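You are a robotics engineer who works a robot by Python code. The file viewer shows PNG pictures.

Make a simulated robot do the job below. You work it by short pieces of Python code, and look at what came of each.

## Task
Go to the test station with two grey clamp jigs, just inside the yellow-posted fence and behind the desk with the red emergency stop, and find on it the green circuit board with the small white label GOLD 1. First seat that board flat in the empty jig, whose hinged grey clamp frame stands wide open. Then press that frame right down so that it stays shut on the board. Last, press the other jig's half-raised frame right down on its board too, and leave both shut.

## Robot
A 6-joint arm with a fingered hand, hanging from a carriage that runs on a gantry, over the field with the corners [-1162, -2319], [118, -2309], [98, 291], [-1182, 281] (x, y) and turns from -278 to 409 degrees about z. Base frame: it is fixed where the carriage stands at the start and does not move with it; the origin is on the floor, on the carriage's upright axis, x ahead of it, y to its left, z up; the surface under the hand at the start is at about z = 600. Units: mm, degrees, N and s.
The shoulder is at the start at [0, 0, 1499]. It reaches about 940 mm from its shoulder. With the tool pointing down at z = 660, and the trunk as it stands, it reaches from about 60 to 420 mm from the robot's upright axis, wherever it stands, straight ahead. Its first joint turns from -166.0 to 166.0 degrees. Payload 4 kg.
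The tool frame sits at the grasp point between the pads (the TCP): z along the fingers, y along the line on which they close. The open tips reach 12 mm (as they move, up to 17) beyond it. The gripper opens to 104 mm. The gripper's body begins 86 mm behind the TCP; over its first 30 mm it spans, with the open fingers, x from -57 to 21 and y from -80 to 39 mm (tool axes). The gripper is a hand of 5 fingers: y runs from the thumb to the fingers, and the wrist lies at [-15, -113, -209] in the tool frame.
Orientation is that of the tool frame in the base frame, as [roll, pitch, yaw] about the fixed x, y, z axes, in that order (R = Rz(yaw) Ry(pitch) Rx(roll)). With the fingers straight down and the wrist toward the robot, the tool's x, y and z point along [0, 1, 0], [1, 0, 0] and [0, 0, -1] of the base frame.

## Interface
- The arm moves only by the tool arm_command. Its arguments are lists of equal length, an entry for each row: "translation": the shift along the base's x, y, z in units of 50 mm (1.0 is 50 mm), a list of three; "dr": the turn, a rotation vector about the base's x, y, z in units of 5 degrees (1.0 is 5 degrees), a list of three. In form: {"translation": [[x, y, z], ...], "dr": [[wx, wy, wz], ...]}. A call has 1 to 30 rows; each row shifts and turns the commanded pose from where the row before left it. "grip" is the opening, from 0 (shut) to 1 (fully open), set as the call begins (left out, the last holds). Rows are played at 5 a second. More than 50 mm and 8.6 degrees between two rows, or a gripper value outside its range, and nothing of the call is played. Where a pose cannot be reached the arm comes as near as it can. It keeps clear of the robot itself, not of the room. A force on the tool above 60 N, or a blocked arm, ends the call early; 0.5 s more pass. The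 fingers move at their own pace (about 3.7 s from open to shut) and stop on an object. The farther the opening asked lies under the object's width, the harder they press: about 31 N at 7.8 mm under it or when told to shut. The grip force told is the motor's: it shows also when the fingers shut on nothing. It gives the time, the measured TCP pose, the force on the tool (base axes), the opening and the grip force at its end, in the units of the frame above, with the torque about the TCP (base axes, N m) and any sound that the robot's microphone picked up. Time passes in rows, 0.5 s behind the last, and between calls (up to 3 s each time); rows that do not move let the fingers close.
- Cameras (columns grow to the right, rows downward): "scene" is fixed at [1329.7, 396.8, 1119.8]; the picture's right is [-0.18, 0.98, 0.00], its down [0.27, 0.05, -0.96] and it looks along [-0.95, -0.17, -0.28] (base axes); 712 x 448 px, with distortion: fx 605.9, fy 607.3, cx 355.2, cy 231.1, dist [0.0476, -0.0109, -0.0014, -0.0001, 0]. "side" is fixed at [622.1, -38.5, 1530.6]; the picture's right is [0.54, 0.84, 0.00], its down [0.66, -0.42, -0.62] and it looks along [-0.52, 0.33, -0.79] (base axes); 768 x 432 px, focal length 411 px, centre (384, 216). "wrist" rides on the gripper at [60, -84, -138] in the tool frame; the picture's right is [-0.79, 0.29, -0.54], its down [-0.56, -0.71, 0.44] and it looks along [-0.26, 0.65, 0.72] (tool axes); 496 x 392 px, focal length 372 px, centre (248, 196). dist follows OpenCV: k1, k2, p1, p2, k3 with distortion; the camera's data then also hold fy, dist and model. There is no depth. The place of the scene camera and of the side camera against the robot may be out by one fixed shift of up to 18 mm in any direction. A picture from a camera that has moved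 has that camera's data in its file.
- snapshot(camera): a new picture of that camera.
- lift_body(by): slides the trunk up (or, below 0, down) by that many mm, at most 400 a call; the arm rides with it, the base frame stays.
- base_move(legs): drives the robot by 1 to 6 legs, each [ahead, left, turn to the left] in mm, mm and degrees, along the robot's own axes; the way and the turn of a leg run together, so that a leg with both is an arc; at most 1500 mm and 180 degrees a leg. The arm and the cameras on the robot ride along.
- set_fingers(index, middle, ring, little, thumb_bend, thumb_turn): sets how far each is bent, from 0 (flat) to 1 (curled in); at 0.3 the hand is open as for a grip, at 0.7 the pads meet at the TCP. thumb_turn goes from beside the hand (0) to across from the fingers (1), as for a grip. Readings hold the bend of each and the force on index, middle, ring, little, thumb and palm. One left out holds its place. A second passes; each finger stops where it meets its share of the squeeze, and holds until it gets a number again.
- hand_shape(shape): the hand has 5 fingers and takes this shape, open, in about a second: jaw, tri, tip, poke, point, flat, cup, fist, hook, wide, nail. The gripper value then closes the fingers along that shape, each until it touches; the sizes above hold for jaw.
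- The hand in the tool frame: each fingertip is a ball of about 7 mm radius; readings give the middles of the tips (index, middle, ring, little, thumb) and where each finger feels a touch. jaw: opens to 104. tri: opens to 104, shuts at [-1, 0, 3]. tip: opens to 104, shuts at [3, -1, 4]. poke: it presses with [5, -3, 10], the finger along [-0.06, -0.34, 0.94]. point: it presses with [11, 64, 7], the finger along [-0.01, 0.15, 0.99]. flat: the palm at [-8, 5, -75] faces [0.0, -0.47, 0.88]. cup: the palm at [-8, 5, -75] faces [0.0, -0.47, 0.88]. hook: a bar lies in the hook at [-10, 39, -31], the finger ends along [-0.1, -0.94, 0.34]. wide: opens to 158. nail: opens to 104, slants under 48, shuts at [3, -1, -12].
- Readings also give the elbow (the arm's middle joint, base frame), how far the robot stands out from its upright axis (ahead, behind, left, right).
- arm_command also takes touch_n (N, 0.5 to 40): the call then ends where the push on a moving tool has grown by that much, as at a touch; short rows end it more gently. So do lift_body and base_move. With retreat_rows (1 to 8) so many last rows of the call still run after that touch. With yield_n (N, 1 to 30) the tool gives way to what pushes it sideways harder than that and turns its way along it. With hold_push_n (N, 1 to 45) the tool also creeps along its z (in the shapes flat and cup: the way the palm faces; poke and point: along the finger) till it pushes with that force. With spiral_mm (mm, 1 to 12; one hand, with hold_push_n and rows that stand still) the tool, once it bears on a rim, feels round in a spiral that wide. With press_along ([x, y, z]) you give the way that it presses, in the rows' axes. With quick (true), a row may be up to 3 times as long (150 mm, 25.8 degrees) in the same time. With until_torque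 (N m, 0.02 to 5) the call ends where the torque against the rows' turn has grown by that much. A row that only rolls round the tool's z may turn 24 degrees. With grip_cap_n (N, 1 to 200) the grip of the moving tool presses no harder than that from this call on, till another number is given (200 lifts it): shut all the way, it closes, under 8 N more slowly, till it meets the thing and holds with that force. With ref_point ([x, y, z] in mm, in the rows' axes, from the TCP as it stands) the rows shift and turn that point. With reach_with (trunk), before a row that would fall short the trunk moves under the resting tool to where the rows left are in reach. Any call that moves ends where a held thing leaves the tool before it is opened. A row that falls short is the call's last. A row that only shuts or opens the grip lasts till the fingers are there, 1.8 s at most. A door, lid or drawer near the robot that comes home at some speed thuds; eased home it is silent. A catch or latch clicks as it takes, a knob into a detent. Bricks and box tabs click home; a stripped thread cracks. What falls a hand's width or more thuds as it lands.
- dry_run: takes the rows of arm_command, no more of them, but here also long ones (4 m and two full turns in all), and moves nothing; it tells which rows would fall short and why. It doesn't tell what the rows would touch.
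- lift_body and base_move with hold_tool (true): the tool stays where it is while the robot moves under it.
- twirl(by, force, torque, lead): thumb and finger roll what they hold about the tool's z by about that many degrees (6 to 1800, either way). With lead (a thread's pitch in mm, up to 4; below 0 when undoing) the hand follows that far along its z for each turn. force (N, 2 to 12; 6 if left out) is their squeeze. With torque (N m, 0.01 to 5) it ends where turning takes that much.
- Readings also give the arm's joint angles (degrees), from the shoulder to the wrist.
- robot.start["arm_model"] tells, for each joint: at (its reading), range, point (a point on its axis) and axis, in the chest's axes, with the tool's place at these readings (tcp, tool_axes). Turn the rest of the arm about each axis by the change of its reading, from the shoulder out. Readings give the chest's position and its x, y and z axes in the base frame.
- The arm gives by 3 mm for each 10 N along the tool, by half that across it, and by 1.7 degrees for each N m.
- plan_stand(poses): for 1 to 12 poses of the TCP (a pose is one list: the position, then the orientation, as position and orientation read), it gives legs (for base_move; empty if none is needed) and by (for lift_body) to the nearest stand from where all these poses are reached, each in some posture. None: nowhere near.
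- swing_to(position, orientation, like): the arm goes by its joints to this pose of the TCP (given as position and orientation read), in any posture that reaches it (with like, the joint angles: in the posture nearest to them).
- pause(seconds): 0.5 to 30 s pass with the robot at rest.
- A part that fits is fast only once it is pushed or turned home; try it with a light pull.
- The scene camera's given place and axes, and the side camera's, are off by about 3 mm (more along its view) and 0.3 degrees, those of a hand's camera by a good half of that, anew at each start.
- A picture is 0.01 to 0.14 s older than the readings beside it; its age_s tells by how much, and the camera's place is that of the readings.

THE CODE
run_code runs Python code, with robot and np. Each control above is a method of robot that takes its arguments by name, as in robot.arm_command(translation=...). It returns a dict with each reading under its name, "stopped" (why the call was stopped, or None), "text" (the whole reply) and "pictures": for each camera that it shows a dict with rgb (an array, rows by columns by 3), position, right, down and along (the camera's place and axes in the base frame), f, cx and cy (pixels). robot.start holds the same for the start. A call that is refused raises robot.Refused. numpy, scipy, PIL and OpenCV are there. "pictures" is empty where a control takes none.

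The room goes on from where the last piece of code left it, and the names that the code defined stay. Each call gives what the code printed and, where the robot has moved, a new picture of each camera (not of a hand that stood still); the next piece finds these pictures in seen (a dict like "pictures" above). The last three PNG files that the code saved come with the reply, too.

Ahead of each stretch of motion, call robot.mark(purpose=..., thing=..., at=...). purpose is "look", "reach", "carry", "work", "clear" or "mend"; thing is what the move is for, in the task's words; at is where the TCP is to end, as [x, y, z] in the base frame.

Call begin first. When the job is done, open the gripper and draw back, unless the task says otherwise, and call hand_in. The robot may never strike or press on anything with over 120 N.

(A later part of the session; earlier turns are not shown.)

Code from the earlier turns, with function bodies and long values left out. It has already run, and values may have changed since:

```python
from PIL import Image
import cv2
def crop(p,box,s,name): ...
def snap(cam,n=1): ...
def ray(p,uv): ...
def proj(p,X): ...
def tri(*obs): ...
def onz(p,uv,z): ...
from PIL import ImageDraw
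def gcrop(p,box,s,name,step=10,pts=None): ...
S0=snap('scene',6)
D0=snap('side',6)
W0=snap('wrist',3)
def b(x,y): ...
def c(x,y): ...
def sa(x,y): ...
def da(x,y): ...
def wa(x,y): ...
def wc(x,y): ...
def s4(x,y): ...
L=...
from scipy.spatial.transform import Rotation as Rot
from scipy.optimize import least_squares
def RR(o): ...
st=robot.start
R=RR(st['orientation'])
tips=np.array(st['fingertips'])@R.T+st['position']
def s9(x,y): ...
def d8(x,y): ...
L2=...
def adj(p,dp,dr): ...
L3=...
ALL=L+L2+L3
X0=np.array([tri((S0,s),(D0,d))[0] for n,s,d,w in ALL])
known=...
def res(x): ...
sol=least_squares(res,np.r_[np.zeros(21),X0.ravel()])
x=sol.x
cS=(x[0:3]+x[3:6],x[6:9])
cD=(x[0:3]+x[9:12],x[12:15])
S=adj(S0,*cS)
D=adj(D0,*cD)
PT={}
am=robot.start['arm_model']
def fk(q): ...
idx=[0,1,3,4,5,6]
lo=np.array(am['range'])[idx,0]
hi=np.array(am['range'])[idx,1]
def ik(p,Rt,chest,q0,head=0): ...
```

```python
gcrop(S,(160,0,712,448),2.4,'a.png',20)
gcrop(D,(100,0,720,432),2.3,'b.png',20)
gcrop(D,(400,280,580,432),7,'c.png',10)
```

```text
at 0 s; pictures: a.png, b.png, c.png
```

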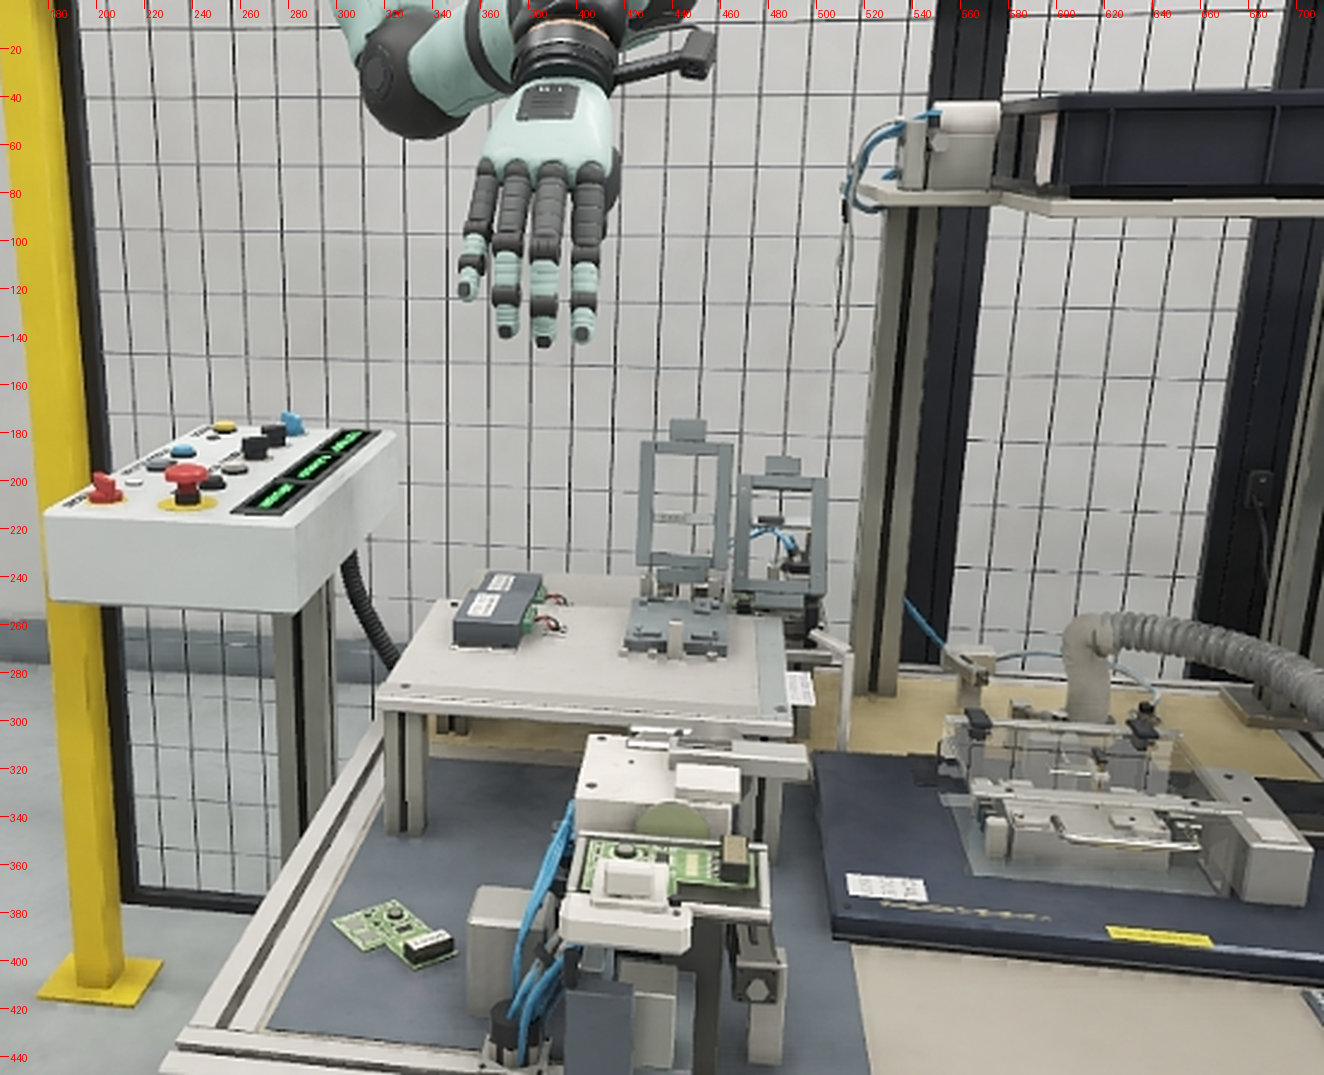

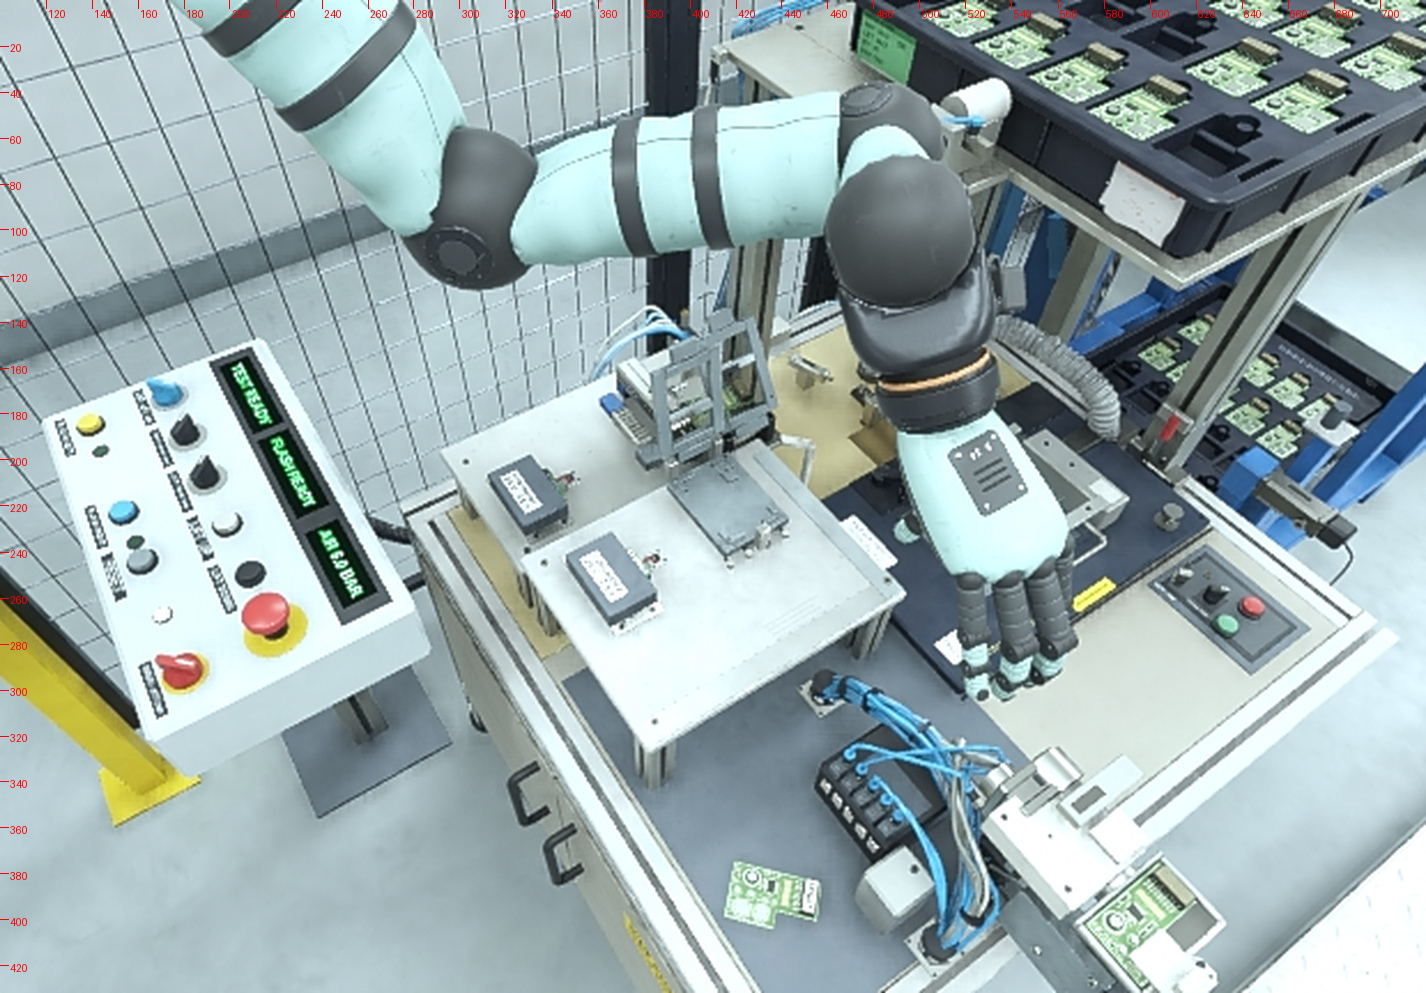

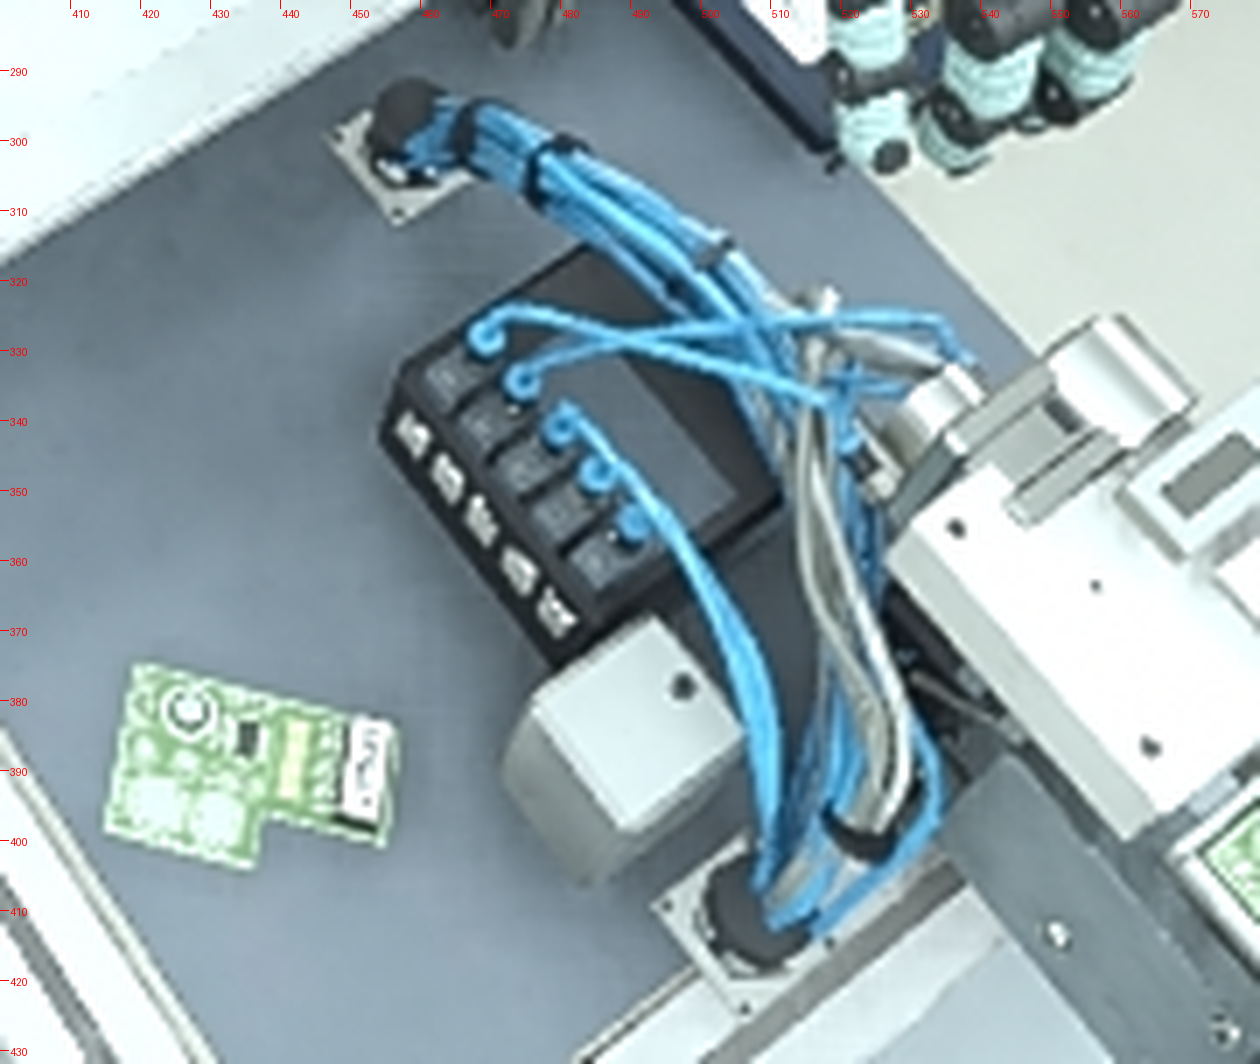

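```python
s_=lambda x,y:(160+x/2.4,y/2.4); d_=lambda x,y:(100+x/2.3,y/2.3); d7=lambda x,y:(400+x/7,280+y/7)
for n,s,d in [('desk FR',s_(295,522),d_(415,612)),('desk BR',s_(395,431),d_(263,339)),('desk FL',s_(45,512),d_(146,740)),('estop',s_(187,470),d_(265,611)),('blue sw',s_(290,415),d_(163,385)),
('plat FL',s_(377,693),d_(646,751)),('plat FR',s_(791,718),d_(906,592)),('plat BL',s_(437,599),d_(521,560)),('plat2 BL',s_(455,571),d_(441,450)),
('shelf corner',s_(1050,203),d_(1183,280)),('white cyl',s_(968,110),d_(980,95)),('shelf back L',s_(862,183),d_(712,52)),('box FL',s_(470,922),d7(622,832)),('box BL',s_(480,887),d7(535,690)),
('post base',s_(875,695),d_(752,365))]:
    print(n,tri((S,s),(D,d)))
print('valve',onz(D,d7(400,370),640),onz(D,d7(598,600),640),onz(D,d7(378,430),603),onz(D,d7(558,665),603))
print('hoses',onz(D,d7(690,540),700),onz(D,d7(810,480),750),onz(D,d7(620,340),700))
print('table edge',onz(D,d7(5,735),603),onz(D,d7(215,1060),603))
q0=np.array(am['at'])
for nm,p,yaws in [('pick',[482,227,612],[44,134,-46,224]),('place',[100,362,740],[180,270,90,0])]:
  for yaw in yaws:
    for ch in ([0,0,1499],[0,0,1350],[90,100,1400]):
        best=None
        for seed in (q0,[-30,20,0,60,0,-60,0],[-60,20,0,60,-50,-60,60],[-30,20,0,60,0,60,0],[-60,20,0,60,0,60,150],[-60,20,0,60,0,60,-150]):
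            q,e,pts=ik(p,RR([180,0,yaw]),np.array(ch),seed)
            if best is None or e<best[1]-.5: best=(q,e,pts)
        print(nm,yaw,ch,best[0].round(0),round(best[1],1),best[2][3].round(0),best[2][4].round(0),best[2][5].round(0))
```

```text
desk FR (array([123.2,  29.3, 799.6]), [3.1, 3.1])
desk BR (array([-300.3,   25.9,  801.5]), [0.3, 0.3])
desk FL (array([ 117.3, -208.8,  797.3]), [1.9, 1.9])
estop (array([ 76.6, -84.4, 832.9]), [0.6, 0.6])
blue sw (array([-259.1,  -87.6,  823.9]), [0.1, 0.1])
plat FL (array([318.9, 151.6, 721.6]), [1.8, 1.8])
plat FR (array([318.5, 461. , 724.3]), [0.1, 0.1])
plat BL (array([ 73.1, 150.8, 720.6]), [0.6, 0.6])
plat2 BL (array([-127. ,  139.4,  693.9]), [11.5, 11.5])
shelf corner (array([ 357.4,  592.6, 1087.5]), [1.5, 1.5])
white cyl (array([ 154.9,  567. , 1144.4]), [0.6, 0.6])
shelf back L (array([-126.5,  513.2, 1080.3]), [6.2, 6.2])
box FL (array([542.5, 264.4, 666.1]), [0.9, 0.9])
box BL (array([500.4, 265.8, 668.4]), [1.7, 1.7])
post base (array([-116.3,  582.9,  597.9]), [22.7, 22.7])
valve [395.2 306.  640. ] [485.6 311.1 640. ] [398.4 300.7 603. ] [488.9 301.1 603. ]
hoses [495.6 322.2 700. ] [508.1 340.4 750. ] [438.4 345.7 700. ]
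table edge [412.9 141.7 603. ] [521.5 142.7 603. ]
pick 44 [0, 0, 1499] [-39.  29.   0.  11.  32. -24.  65.] 133.6 [ 170.  136. 1190.] [272. 217. 978.] [331. 212. 928.]
pick 44 [0, 0, 1350] [-43.  38.   0.   8.  43. -33.  59.] 34.2 [ 194.  178. 1079.] [307. 282. 883.] [374. 271. 844.]
pick 44 [90, 100, 1400] [-42.  23.   0.  19.  45. -32.  60.] 0.0 [ 225.  221. 1069.] [328. 314. 862.] [392. 298. 821.]
pick 134 [0, 0, 1499] [-19.  26.   0.  12. -11.  -3. -20.] 99.8 [ 191.   64. 1179.] [309. 104. 964.] [350. 133. 904.]
pick 134 [0, 0, 1350] [-15.  22.   0.  38. -19. -25. -16.] 0.0 [ 169.   46. 1015.] [356.  97. 859.] [411. 137. 821.]
pick 134 [90, 100, 1400] [ -0.   7.   0.  48. -27. -24. -25.] 0.0 [ 173.  100. 1031.] [354. 101. 861.] [411. 137. 821.]
pick -46 [0, 0, 1499] [-31.  35.   0.  11.  12. -64. 156.] 188.6 [ 214.  126. 1215.] [ 347.  205. 1019.] [403. 219. 967.]
pick -46 [0, 0, 1350] [-32.  45.   0.   8.  19. -76. 150.] 104.4 [ 250.  154. 1113.] [399. 246. 936.] [463. 255. 891.]
pick -46 [90, 100, 1400] [-29.  37.   0.   7.  24. -71. 143.] 62.0 [ 315.  222. 1123.] [442. 291. 920.] [501. 287. 869.]
pick 224 [0, 0, 1499] [164. -45.   0.  14.  27.  30.  77.] 175.7 [ 231.   66. 1208.] [ 384.  110. 1016.] [409. 154. 957.]
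pick 224 [0, 0, 1350] [-11.  44.   0.   5. -44. -50. -88.] 93.0 [ 284.   55. 1108.] [443.  85. 918.] [474. 147. 882.]
pick 224 [90, 100, 1400] [  -1.   36.    0.    5.  -42.  -53. -101.] 59.5 [ 343.  104. 1120.] [477. 106. 910.] [514. 159. 867.]
place 180 [0, 0, 1499] [-59.  -6.   0.  70. -21. -30. -15.] 0.0 [   1.    1. 1121.] [105. 178. 981.] [115. 249. 949.]
place 180 [0, 0, 1350] [-55. -12.   0. 104. -36. -55.   2.] 0.0 [-23. -33. 974.] [118. 170. 947.] [115. 249. 949.]
place 180 [90, 100, 1400] [-74. -30.   0. 108. -13. -41.  -5.] 0.0 [  46.  -50. 1056.] [111. 172. 966.] [115. 249. 949.]
place 270 [0, 0, 1499] [-53.  36.   0.   4. -48. -51. -92.] 18.2 [ 151.  201. 1217.] [ 228.  303. 1003.] [202. 364. 963.]
place 270 [0, 0, 1350] [-51.  41.   0.  15. -84. -62. -54.] 39.4 [ 175.  214. 1092.] [291. 356. 925.] [235. 411. 920.]
place 270 [90, 100, 1400] [-56.   5.   0.  64. -84. -61. -44.] 63.5 [ 129.  158. 1029.] [249. 337. 905.] [189. 387. 902.]
place 90 [0, 0, 1499] [-103.   14.    0.   41.   60.  -47.   55.] 0.0 [ -30.  125. 1144.] [-72. 300. 972.] [-13. 347. 949.]
place 90 [0, 0, 1350] [-101.    6.    0.   78.   84.  -54.   17.] 49.0 [-15.  77. 980.] [-63. 313. 918.] [ 12. 336. 917.]
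place 90 [90, 100, 1400] [ 56. -66.   0.  87. -33.   2. -50.] 39.7 [ -96.  370. 1213.] [-66. 327. 970.] [-17. 332. 909.]
place 0 [0, 0, 1499] [-83.  37.   0.   8.  19. -78. 156.] 26.1 [  32.  255. 1222.] [  51.  402. 1022.] [ 82. 451. 970.]
place 0 [0, 0, 1350] [-89.  49.   0.   3.  84. -89.  95.] 7.1 [   5.  307. 1130.] [  8. 478. 949.] [ 86. 483. 944.]
place 0 [90, 100, 1400] [ -91.    3.    0.   76.    8. -115.  172.] 29.0 [  89.  160. 1027.] [ 84. 395. 946.] [ 94. 471. 933.]
at 0 s; pictures: none, as the robot has not moved
```

```python
def ortho(p,z,xr,yr,s,name=None,polys=None,step=10,gain=None):
    # picture: right=+y, down=+x
    xs=np.arange(xr[0],xr[1],1/s)+.5/s; ys=np.arange(yr[0],yr[1],1/s)+.5/s
    G=np.stack(np.meshgrid(xs,ys,indexing='ij'),-1); G=np.concatenate([G,np.full(G.shape[:2]+(1,),z)],-1)
    uv=(proj(p,G)-.5).astype(np.float32)
    a=cv2.remap(p['rgb'],uv[...,0],uv[...,1],cv2.INTER_CUBIC)
    if gain: a=np.clip((a.astype(float)-gain[0])*255/(gain[1]-gain[0]),0,255).astype(np.uint8)
    im=Image.fromarray(a); d=ImageDraw.Draw(im)
    for y in range(int(np.ceil(yr[0]/step)*step),int(yr[1]),step):
        X=(y-yr[0])*s; d.line([X,0,X,8],fill='red'); d.text((X+2,8),str(y),fill='red')
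    for x in range(int(np.ceil(xr[0]/step)*step),int(xr[1]),step):
        Y=(x-xr[0])*s; d.line([0,Y,8,Y],fill='red'); d.text((10,Y-4),str(x),fill='red')
    for pl in polys or []:
        q=[((v[1]-yr[0])*s,(v[0]-xr[0])*s) for v in pl]; d.line(q+q[:1],fill='magenta')
    if name: im.save(name)
    return a
S=adj(snap('scene',16),*cS);D=adj(snap('side',16),*cD)
ortho(D,731,(60,205),(315,430),7,'a.png',gain=(80,230))
gcrop(S,(415,232,470,280),18,'b.png',5)
ortho(D,605,(405,515),(140,260),7,'c.png')
```

```text
at 0 s; pictures: a.png, b.png, c.png
```

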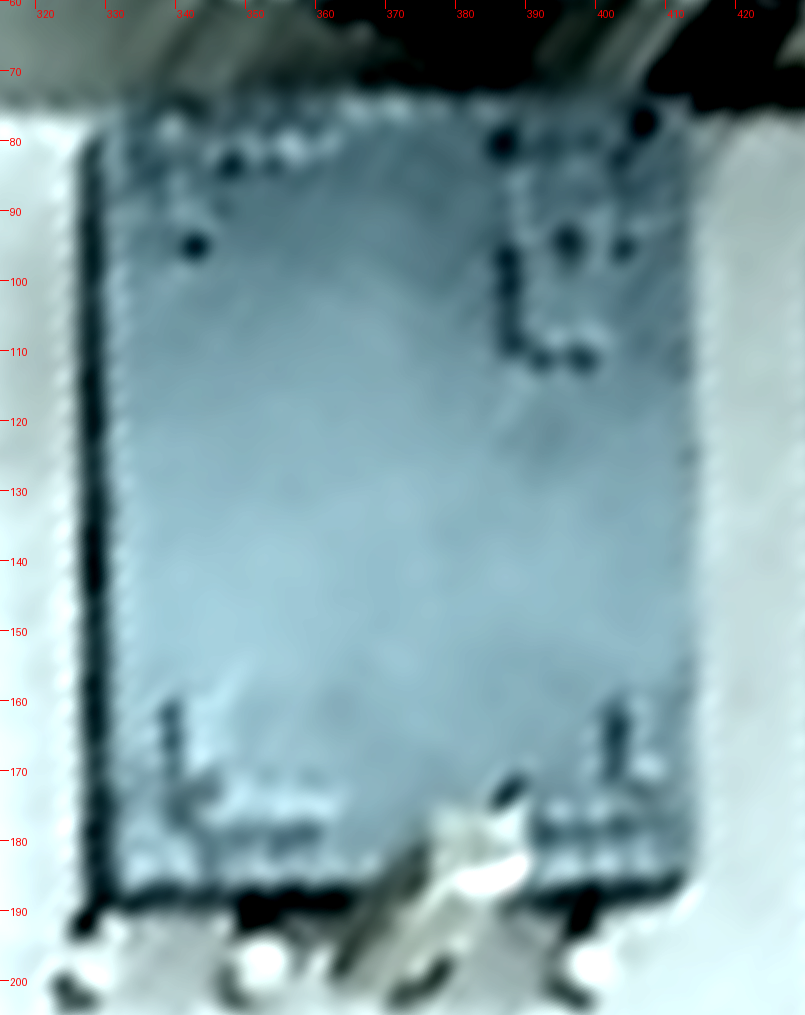

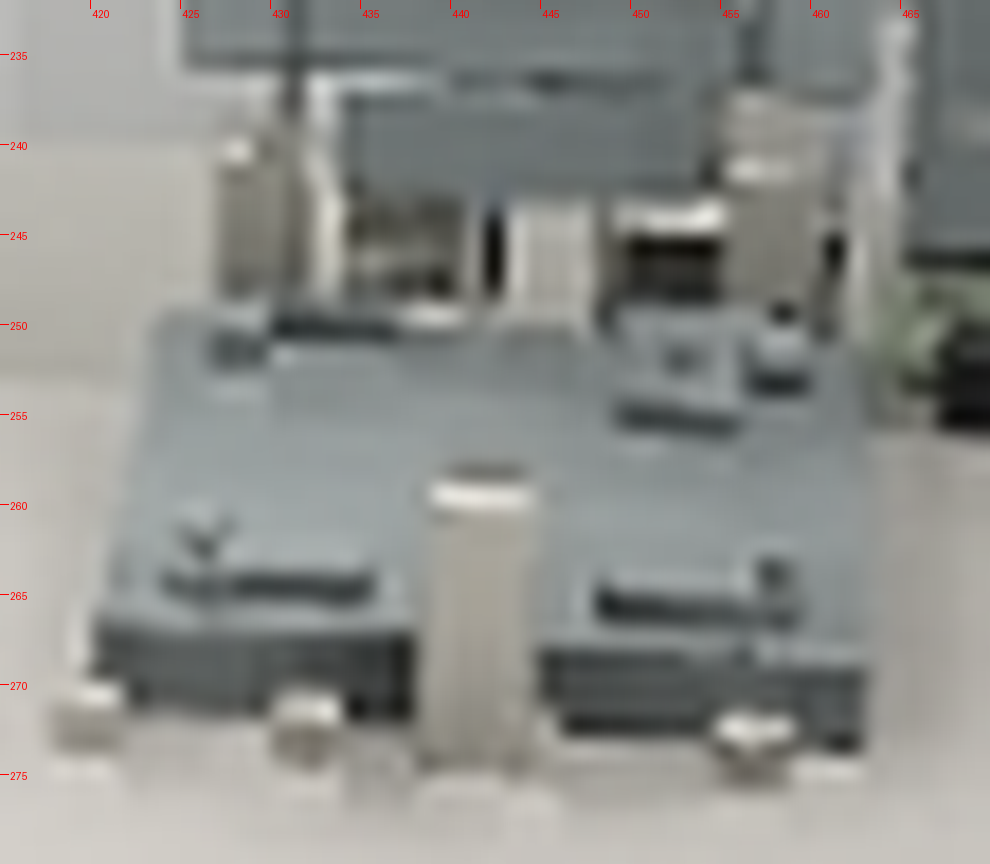

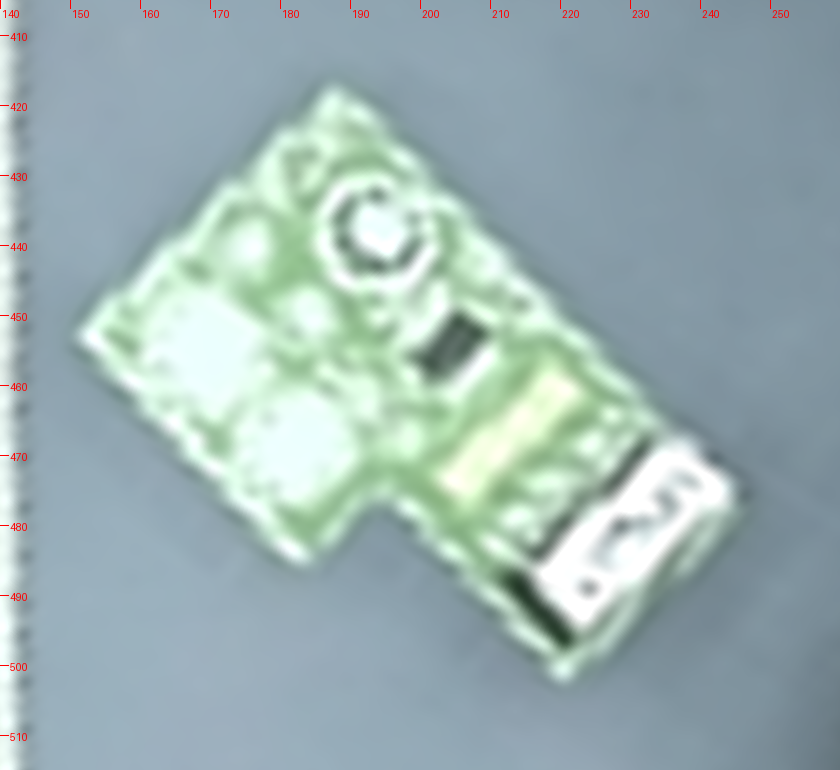

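```python
from scipy.spatial.transform import Slerp
def chk(path,chest,q0,every=1):
    q=np.array(q0)
    for i,(p,Rm) in enumerate(path):
        q,e,pts=ik(p,Rm,np.array(chest),q)
        if i%every==0 or i==len(path)-1: print(np.round(p),q.round(0),'err',round(e,1),'elb',pts[3].round(0),'w',pts[4].round(0),pts[5].round(0),'cam',(p+Rm@[60,-84,-138]).round(0))
def line(p0,R0,p1,R1,n,ease=True,rp=1):
    sl=Slerp([0,1],Rot.from_matrix([R0,R1]));out=[]
    for i in range(1,n+1):
        t=i/n
        if ease: t=0.5*t+0.5*(3*t*t-2*t**3)
        out.append((np.array(p0)+(np.array(p1)-np.array(p0))*t,sl(min(1,t**rp)).as_matrix()))
    return out
def rows(p0,R0,path):
    T=[];Dr=[];p=np.array(p0,float);Rm=R0
    for p1,R1 in path:
        T.append(((p1-p)/50).tolist());Dr.append((np.degrees(Rot.from_matrix(R1@Rm.T).as_rotvec())/5).tolist());p=p1;Rm=R1
    return dict(translation=T,dr=Dr)
p0=np.array(st['position']);R0=RR(st['orientation'])
Rp=RR([180,0,44])
path=line(p0,R0,[478,222,890],Rp,10)
chk(path,[1,-1,1499],q0)
print(robot.dry_run(**rows(p0,R0,path))['text'])
for zc in (1300,1280):
    chk([(np.array([482,227,z]),Rp) for z in (690,615)],[1,-1,zc],[-43,38,0,18,43,-33,59])
for zc in (1430,1480):
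    chk([(np.array(p),RR([180,0,180])) for p in ([95,364,745],[20,372,900],[205,372,760],[-75,458,735])],[1,-1,zc],[-59,-6,0,70,-21,-30,-15])
```

```text
[ 452.  306. 1016.] [-51.  25.   0.  85.  83. -60. -34.] err 0.0 elb [ 120.  148. 1173.] w [ 272.  339. 1222.] [ 338.  297. 1225.] cam [ 371.  371. 1154.]
[ 455.  298. 1004.] [-51.  24.   0.  83.  83. -59. -30.] err 0.0 elb [ 120.  147. 1172.] w [ 274.  339. 1211.] [ 340.  297. 1213.] cam [ 378.  368. 1142.]
[458. 289. 990.] [-51.  24.   0.  80.  82. -57. -24.] err 0.0 elb [ 121.  146. 1172.] w [ 277.  339. 1197.] [ 343.  297. 1199.] cam [ 387.  365. 1128.]
[461. 278. 974.] [-50.  25.   0.  76.  82. -56. -17.] err 0.0 elb [ 123.  147. 1173.] w [ 281.  338. 1181.] [ 348.  298. 1183.] cam [ 398.  361. 1112.]
[464. 267. 957.] [-50.  25.   0.  71.  81. -54. -10.] err 0.0 elb [ 127.  148. 1176.] w [ 287.  338. 1165.] [ 354.  298. 1167.] cam [ 410.  355. 1095.]
[468. 256. 941.] [-49.  26.   0.  65.  80. -53.  -3.] err 0.0 elb [ 132.  151. 1179.] w [ 294.  338. 1149.] [ 361.  297. 1150.] cam [ 423.  349. 1079.]
[471. 245. 925.] [-48.  28.   0.  60.  79. -53.   4.] err 0.0 elb [ 139.  154. 1183.] w [ 301.  336. 1135.] [ 368.  296. 1134.] cam [ 435.  342. 1063.]
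[474. 236. 911.] [-48.  29.   0.  54.  77. -52.  11.] err 0.0 elb [ 147.  158. 1189.] w [ 309.  335. 1122.] [ 376.  295. 1120.] cam [ 446.  335. 1048.]
[476. 228. 899.] [-47.  31.   0.  49.  76. -52.  18.] err 0.0 elb [ 154.  162. 1194.] w [ 315.  333. 1111.] [ 383.  294. 1108.] cam [ 456.  329. 1037.]
[478. 222. 890.] [-46.  32.   0.  44.  74. -51.  22.] err 0.0 elb [ 161.  165. 1199.] w [ 320.  331. 1104.] [ 388.  293. 1099.] cam [ 463.  324. 1028.]
every row is in reach
fingertips at the last pose, as now bent (base frame): [[526.0, 189.0, 888.0], [512.0, 173.0, 887.0], [497.0, 159.0, 891.0], [477.0, 145.0, 909.0], [437.0, 265.0, 889.0]]
[482 227 690] [-46.  33.   0.  42.  73. -51.  25.] err 0.0 elb [ 165.  170. 1006.] w [323. 334. 905.] [392. 298. 899.] cam [467. 329. 828.]
[482 227 615] [-44.  43.   0.   7.  49. -37.  55.] err 4.9 elb [ 204.  196. 1049.] w [321. 309. 861.] [389. 294. 827.] cam [467. 329. 753.]
[482 227 690] [-46.  33.   0.  46.  78. -52.  18.] err 0.0 elb [164. 170. 985.] w [326. 340. 902.] [392. 298. 899.] cam [467. 329. 828.]
[482 227 615] [-45.  38.   0.  21.  56. -44.  45.] err 0.0 elb [ 185.  183. 1006.] w [320. 318. 847.] [392. 298. 824.] cam [467. 329. 753.]
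[ 95 364 745] [-60. -10.   0.  89. -24. -43.  -8.] err 0.0 elb [ -15.  -28. 1054.] w [103. 174. 968.] [110. 251. 954.] cam [ 35. 280. 883.]
[ 20 372 900] [-76. -14.   0. 120. -24. -68.  11.] err 0.0 elb [ -13.  -55. 1056.] w [  49.  184. 1089.] [  35.  259. 1109.] cam [ -40.  288. 1038.]
[205 372 760] [-41.   0.   0.  80. -41. -47. -10.] err 0.0 elb [  32.   26. 1054.] w [210. 182. 979.] [220. 259. 969.] cam [145. 288. 898.]
[-75 458 735] [-102.    1.    0.   76.    9.  -40.    4.] err 0.0 elb [  -8.   43. 1055.] w [-57. 268. 962.] [-60. 345. 944.] cam [-135.  374.  873.]
[ 95 364 745] [-61.  -8.   0.  77. -21. -34. -12.] err 0.0 elb [  -5.  -12. 1102.] w [101. 177. 980.] [110. 251. 954.] cam [ 35. 280. 883.]
[ 20 372 900] [-78. -15.   0. 112. -14. -60.   3.] err 0.0 elb [ -12.  -63. 1108.] w [  38.  181. 1100.] [  35.  259. 1109.] cam [ -40.  288. 1038.]
[205 372 760] [-42.   3.   0.  68. -35. -38. -18.] err 0.0 elb [  42.   37. 1106.] w [205. 185. 990.] [220. 259. 969.] cam [145. 288. 898.]
[-75 458 735] [-102.    5.    0.   61.    8.  -30.    5.] err 0.0 elb [ -13.   67. 1109.] w [-56. 273. 975.] [-60. 345. 944.] cam [-135.  374.  873.]
at 0 s; pictures: scene, wrist, side
```

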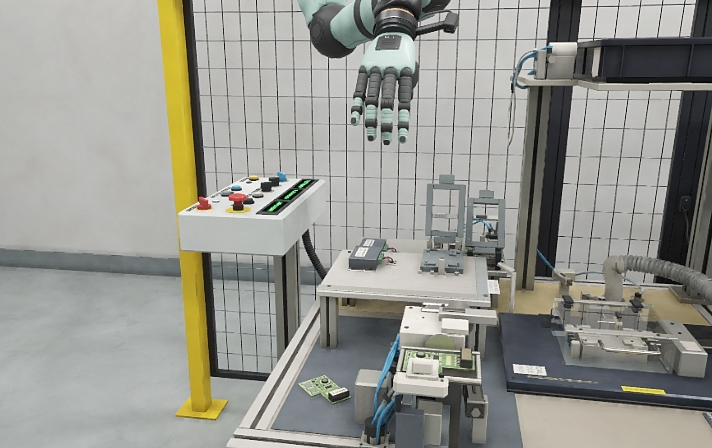

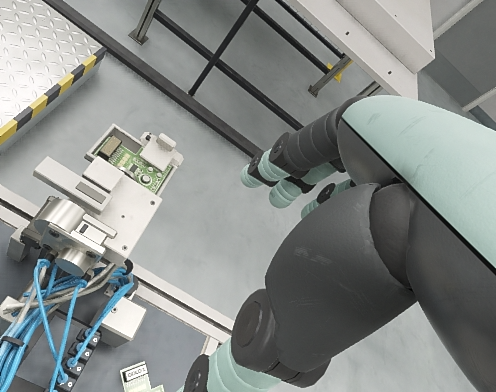

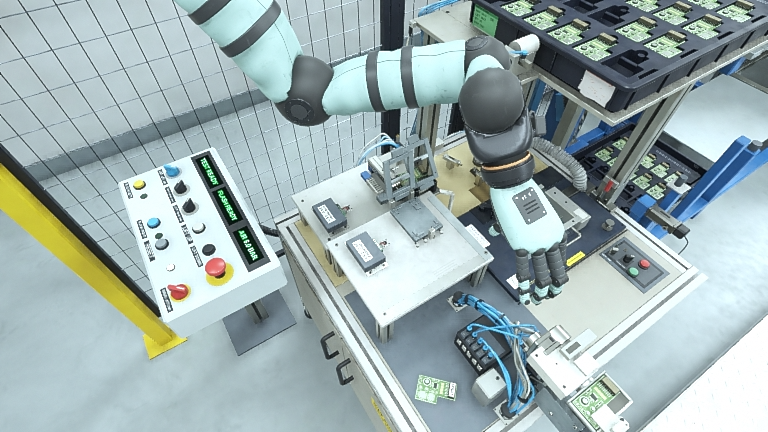

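```python
cur={}
LOG=[]
def upd(r,show=True):
    global last
    last=r; cur['p']=np.array(r['position']);cur['R']=RR(r['orientation']); LOG.append(r)
    if show: print({k:r[k] for k in ('stopped','t','position','orientation','contact_force','wrist_torque','grip_width','grip_force','finger forces','joint angles') if k in r}, [l for l in r['text'].split('\n') if 'sound' in l.lower() or 'click' in l.lower() or 'thud' in l.lower()])
    return r
cmd={'p':p0.copy(),'R':R0.copy()}
def run(path,show=True,**kw):
    r=robot.arm_command(**rows(cmd['p'],cmd['R'],path),**kw); upd(r,show)
    if r['stopped']: cmd['p']=cur['p'].copy();cmd['R']=cur['R'].copy()
    else: cmd['p']=np.array(path[-1][0],float);cmd['R']=path[-1][1]
    return r
def go(p,Rm=None,n=6,**kw):
    return run(line(cmd['p'],cmd['R'],p,cmd['R'] if Rm is None else Rm,n),**kw)
robot.mark(purpose='reach',thing='green circuit board GOLD 1',at=[482,227,620])
r=upd(robot.hand_shape(shape='tri'));print(r['fingertips'])
r=go([478,222,915],Rp,8,grip=0.48);print(r['text'])
W1=snap('wrist',4);S1=snap('scene',3);D1=snap('side',3);r1=r
```

```text
{'stopped': None, 't': 0.9, 'position': [450.4, 312.2, 1025.0], 'orientation': [179.9, 0.0, 90.1], 'contact_force': [0.0, 0.8, -0.1], 'wrist_torque': [-0.03, 0.02, 0.0], 'grip_width': 104.1, 'grip_force': 0.0, 'finger forces': [0.0, 0.0, 0.0, 0.0, 0.0, 0.1], 'joint angles': [-51.4, 24.9, 0.0, 87.2, 83.7, -61.8, -37.9]} []
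[[11.1, 58.5, 3.0], [-9.9, 58.6, 3.9], [-26.3, -7.4, -49.4], [-42.0, -12.0, -55.1], [-0.2, -58.5, 1.6]]
{'stopped': None, 't': 3.0, 'position': [477.9, 222.8, 914.9], 'orientation': [180.0, -0.3, 44.0], 'contact_force': [-0.3, 0.1, -0.5], 'wrist_torque': [-0.02, 0.0, -0.01], 'grip_width': 48.7, 'grip_force': 0.1, 'finger forces': [0.0, 0.1, 0.0, 0.0, 0.0, 0.1], 'joint angles': [-46.2, 32.0, 0.0, 49.6, 81.0, -52.5, 14.2]} []
t: 3.0
position: [477.9, 222.8, 914.9]
orientation: [180.0, -0.3, 44.0]
contact_force: [-0.3, 0.1, -0.5]
wrist_torque: [-0.02, 0.0, -0.01]
grip_width: 48.7
grip_force: 0.1
shape: tri
bend: [0.51, 0.51, 0.95, 0.96, 0.51, 1.0]
finger forces: [0.0, 0.1, 0.0, 0.0, 0.0, 0.1]
fingertips: [[7.6, 31.6, 4.3], [-9.0, 32.0, 4.0], [-26.4, -7.0, -55.2], [-41.9, -9.4, -61.3], [0.7, -33.2, 3.3]]
joint angles: [-46.2, 32.0, 0.0, 49.6, 81.0, -52.5, 14.2]
elbow: [158.6, 164.8, 1200.9]
joints allow a turn about the tool's z of: [20.0, -150.0]
trunk travel left (down, up): [-449.0, 149.0]
robot x, y, heading: [1.5, -2.2, 0.1]
stands out: [529.0, 100.0, 395.0, 100.0]
chest position: [0.9, -1.1, 1498.6]
chest axes: [[1.0, 0.0, -0.0001], [0.0, 1.0, -0.0001], [0.0001, 0.0001, 1.0]]
at 3 s; pictures: scene, wrist, side
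```

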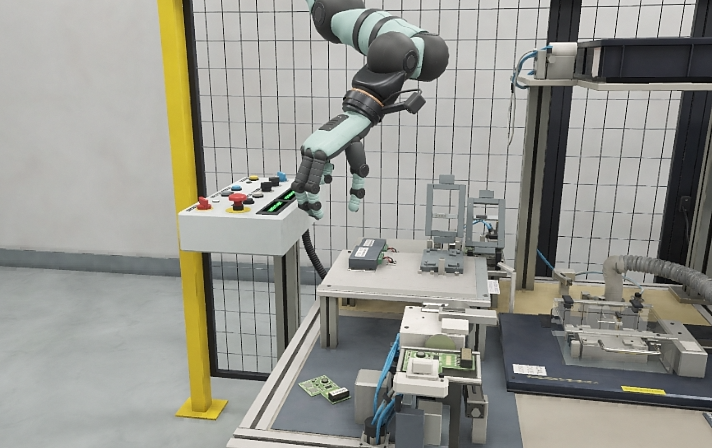

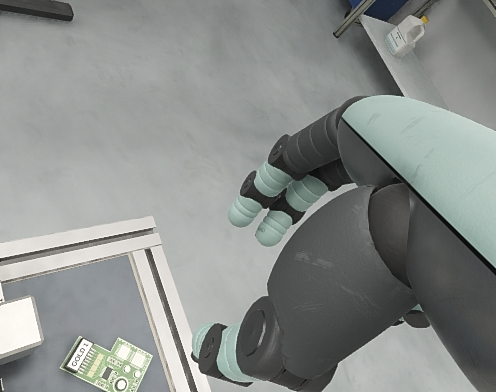

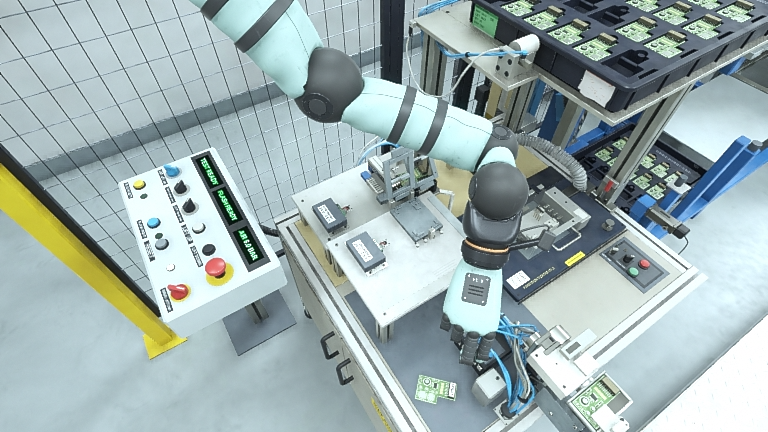

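```python
pb=cur['p'].copy()
r=upd(robot.lift_body(by=-225)); cmd['p']=cmd['p']+[0,0,-225]; print(r['chest position'],r['elbow'])
W2=snap('wrist',6);S2=snap('scene',4);D2=snap('side',4);r2=r
pts=[PT[k] for k in list(PT)[:10]]
gcrop(W1,(50,325,165,392),9,'a.png',5,pts)
gcrop(W2,(80,250,300,392),5,'b.png',10,pts)
gcrop(adj(S2,*cS),(280,200,460,420),5,'c.png',10)
```

```text
{'stopped': None, 't': 6.2, 'position': [478.6, 222.5, 690.1], 'orientation': [-180.0, -0.2, 44.0], 'contact_force': [-0.2, -0.8, 0.7], 'wrist_torque': [0.0, -0.01, 0.01], 'grip_width': 48.7, 'grip_force': 0.0, 'finger forces': [0.1, 0.1, 0.0, 0.1, 0.0, 0.0], 'joint angles': [-46.2, 31.9, 0.0, 49.8, 81.1, -52.5, 14.0]} []
[-0.7, 0.8, 1273.7] [158.0, 166.8, 975.5]
at 6 s; pictures: scene, wrist, side, a.png, b.png, c.png
```

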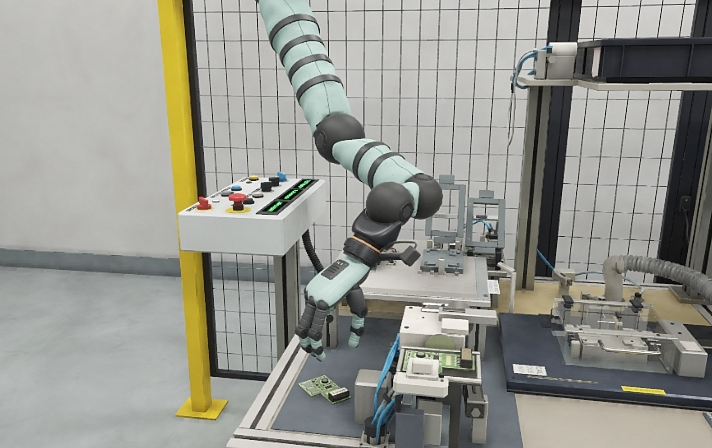

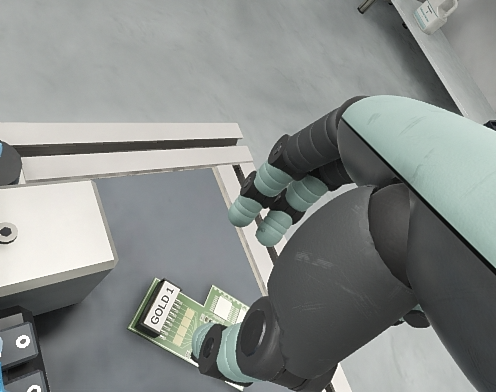

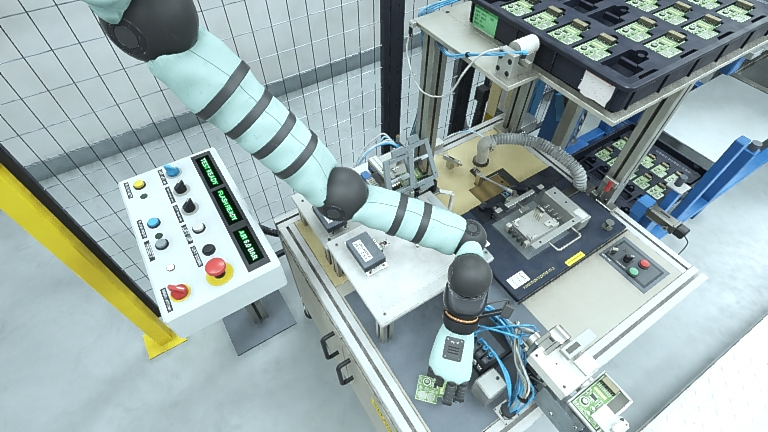

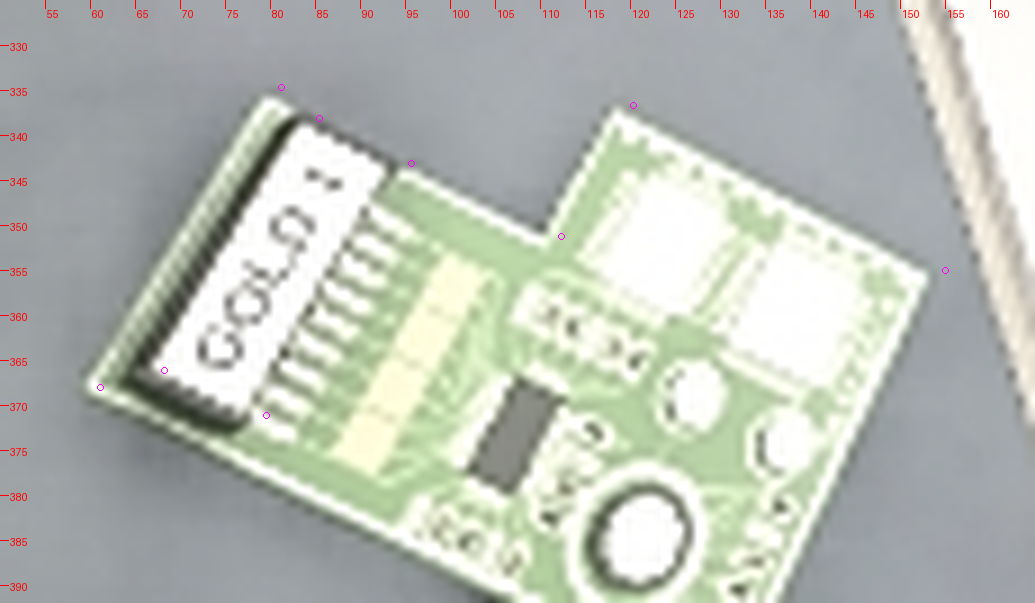

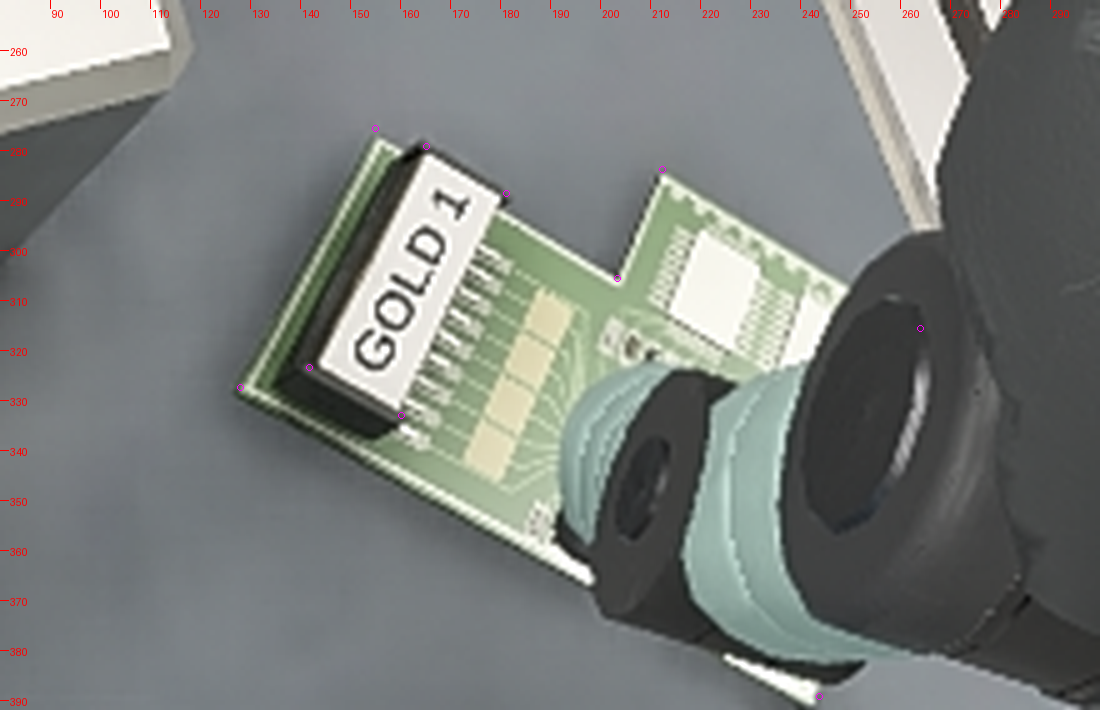

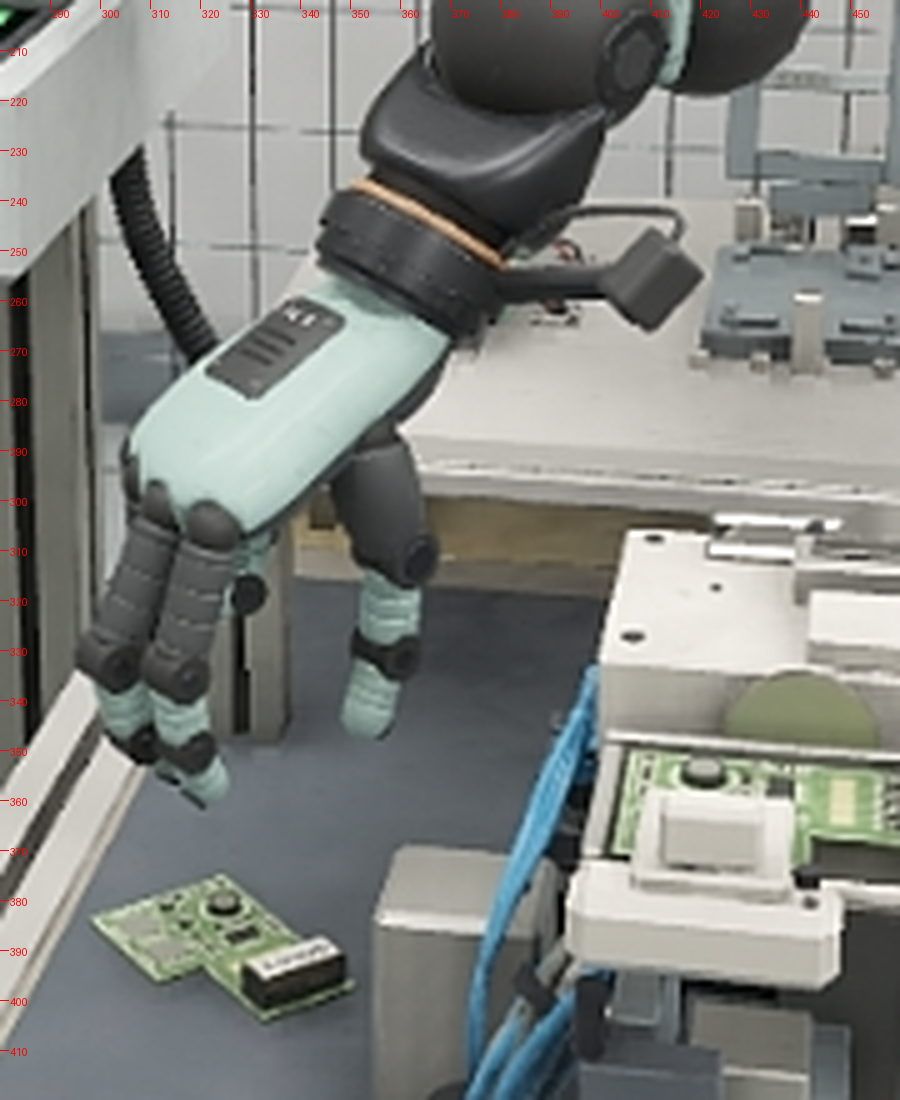

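```python
w1=lambda x,y:(50+x/9,325+y/9); w2=lambda x,y:(80+x/5,250+y/5)
for n,a,b_ in [('E',w1(268,93),w2(378,136)),('F',w1(84,388),w2(237,391)),('D',w1(545,236),w2(618,281)),('C',w1(617,106),w2(664,172))]:
    print(n,tri((W1,a),(W2,b_)),onz(W2,b_,605))
print('A',onz(W2,w2(816,706),605),'B',onz(W1,w1(931,274),605))
cc=np.array([onz(W2,w2(*q),615.3) for q in [(425,143),(508,194),(400,420),(303,368)]]);print(cc,cc.mean(0))
gcrop(W0,(0,230,160,392),6,'a.png',10,[[467,335,735],[467,335,700]])
gcrop(D,(440,285,560,400),8,'b.png',10,[[467,335,735],[467,335,700]])
ortho(W2,605,(405,515),(150,260),8,'c.png')
```

```text
E (array([501.5, 223.5, 609.7]), [0.7, 0.7]) [501.7 221.2 605. ]
F (array([477.7, 249.3, 611.7]), [0.6, 0.6]) [477.6 247.  605. ]
D (array([474.5, 198.4, 610.5]), [0.7, 0.7]) [474.2 195.2 605. ]
C (array([486. , 186.2, 610.3]), [0.6, 0.6]) [485.9 182.8 605. ]
A [416.  188.3 605. ] B [453.2 152.9 605. ]
[[497.5 220.2 615.3]
 [488.4 211.8 615.3]
 [467.6 233.7 615.3]
 [476.8 242.7 615.3]] [482.57 227.1  615.3 ]
at 6 s; pictures: a.png, b.png, c.png
```

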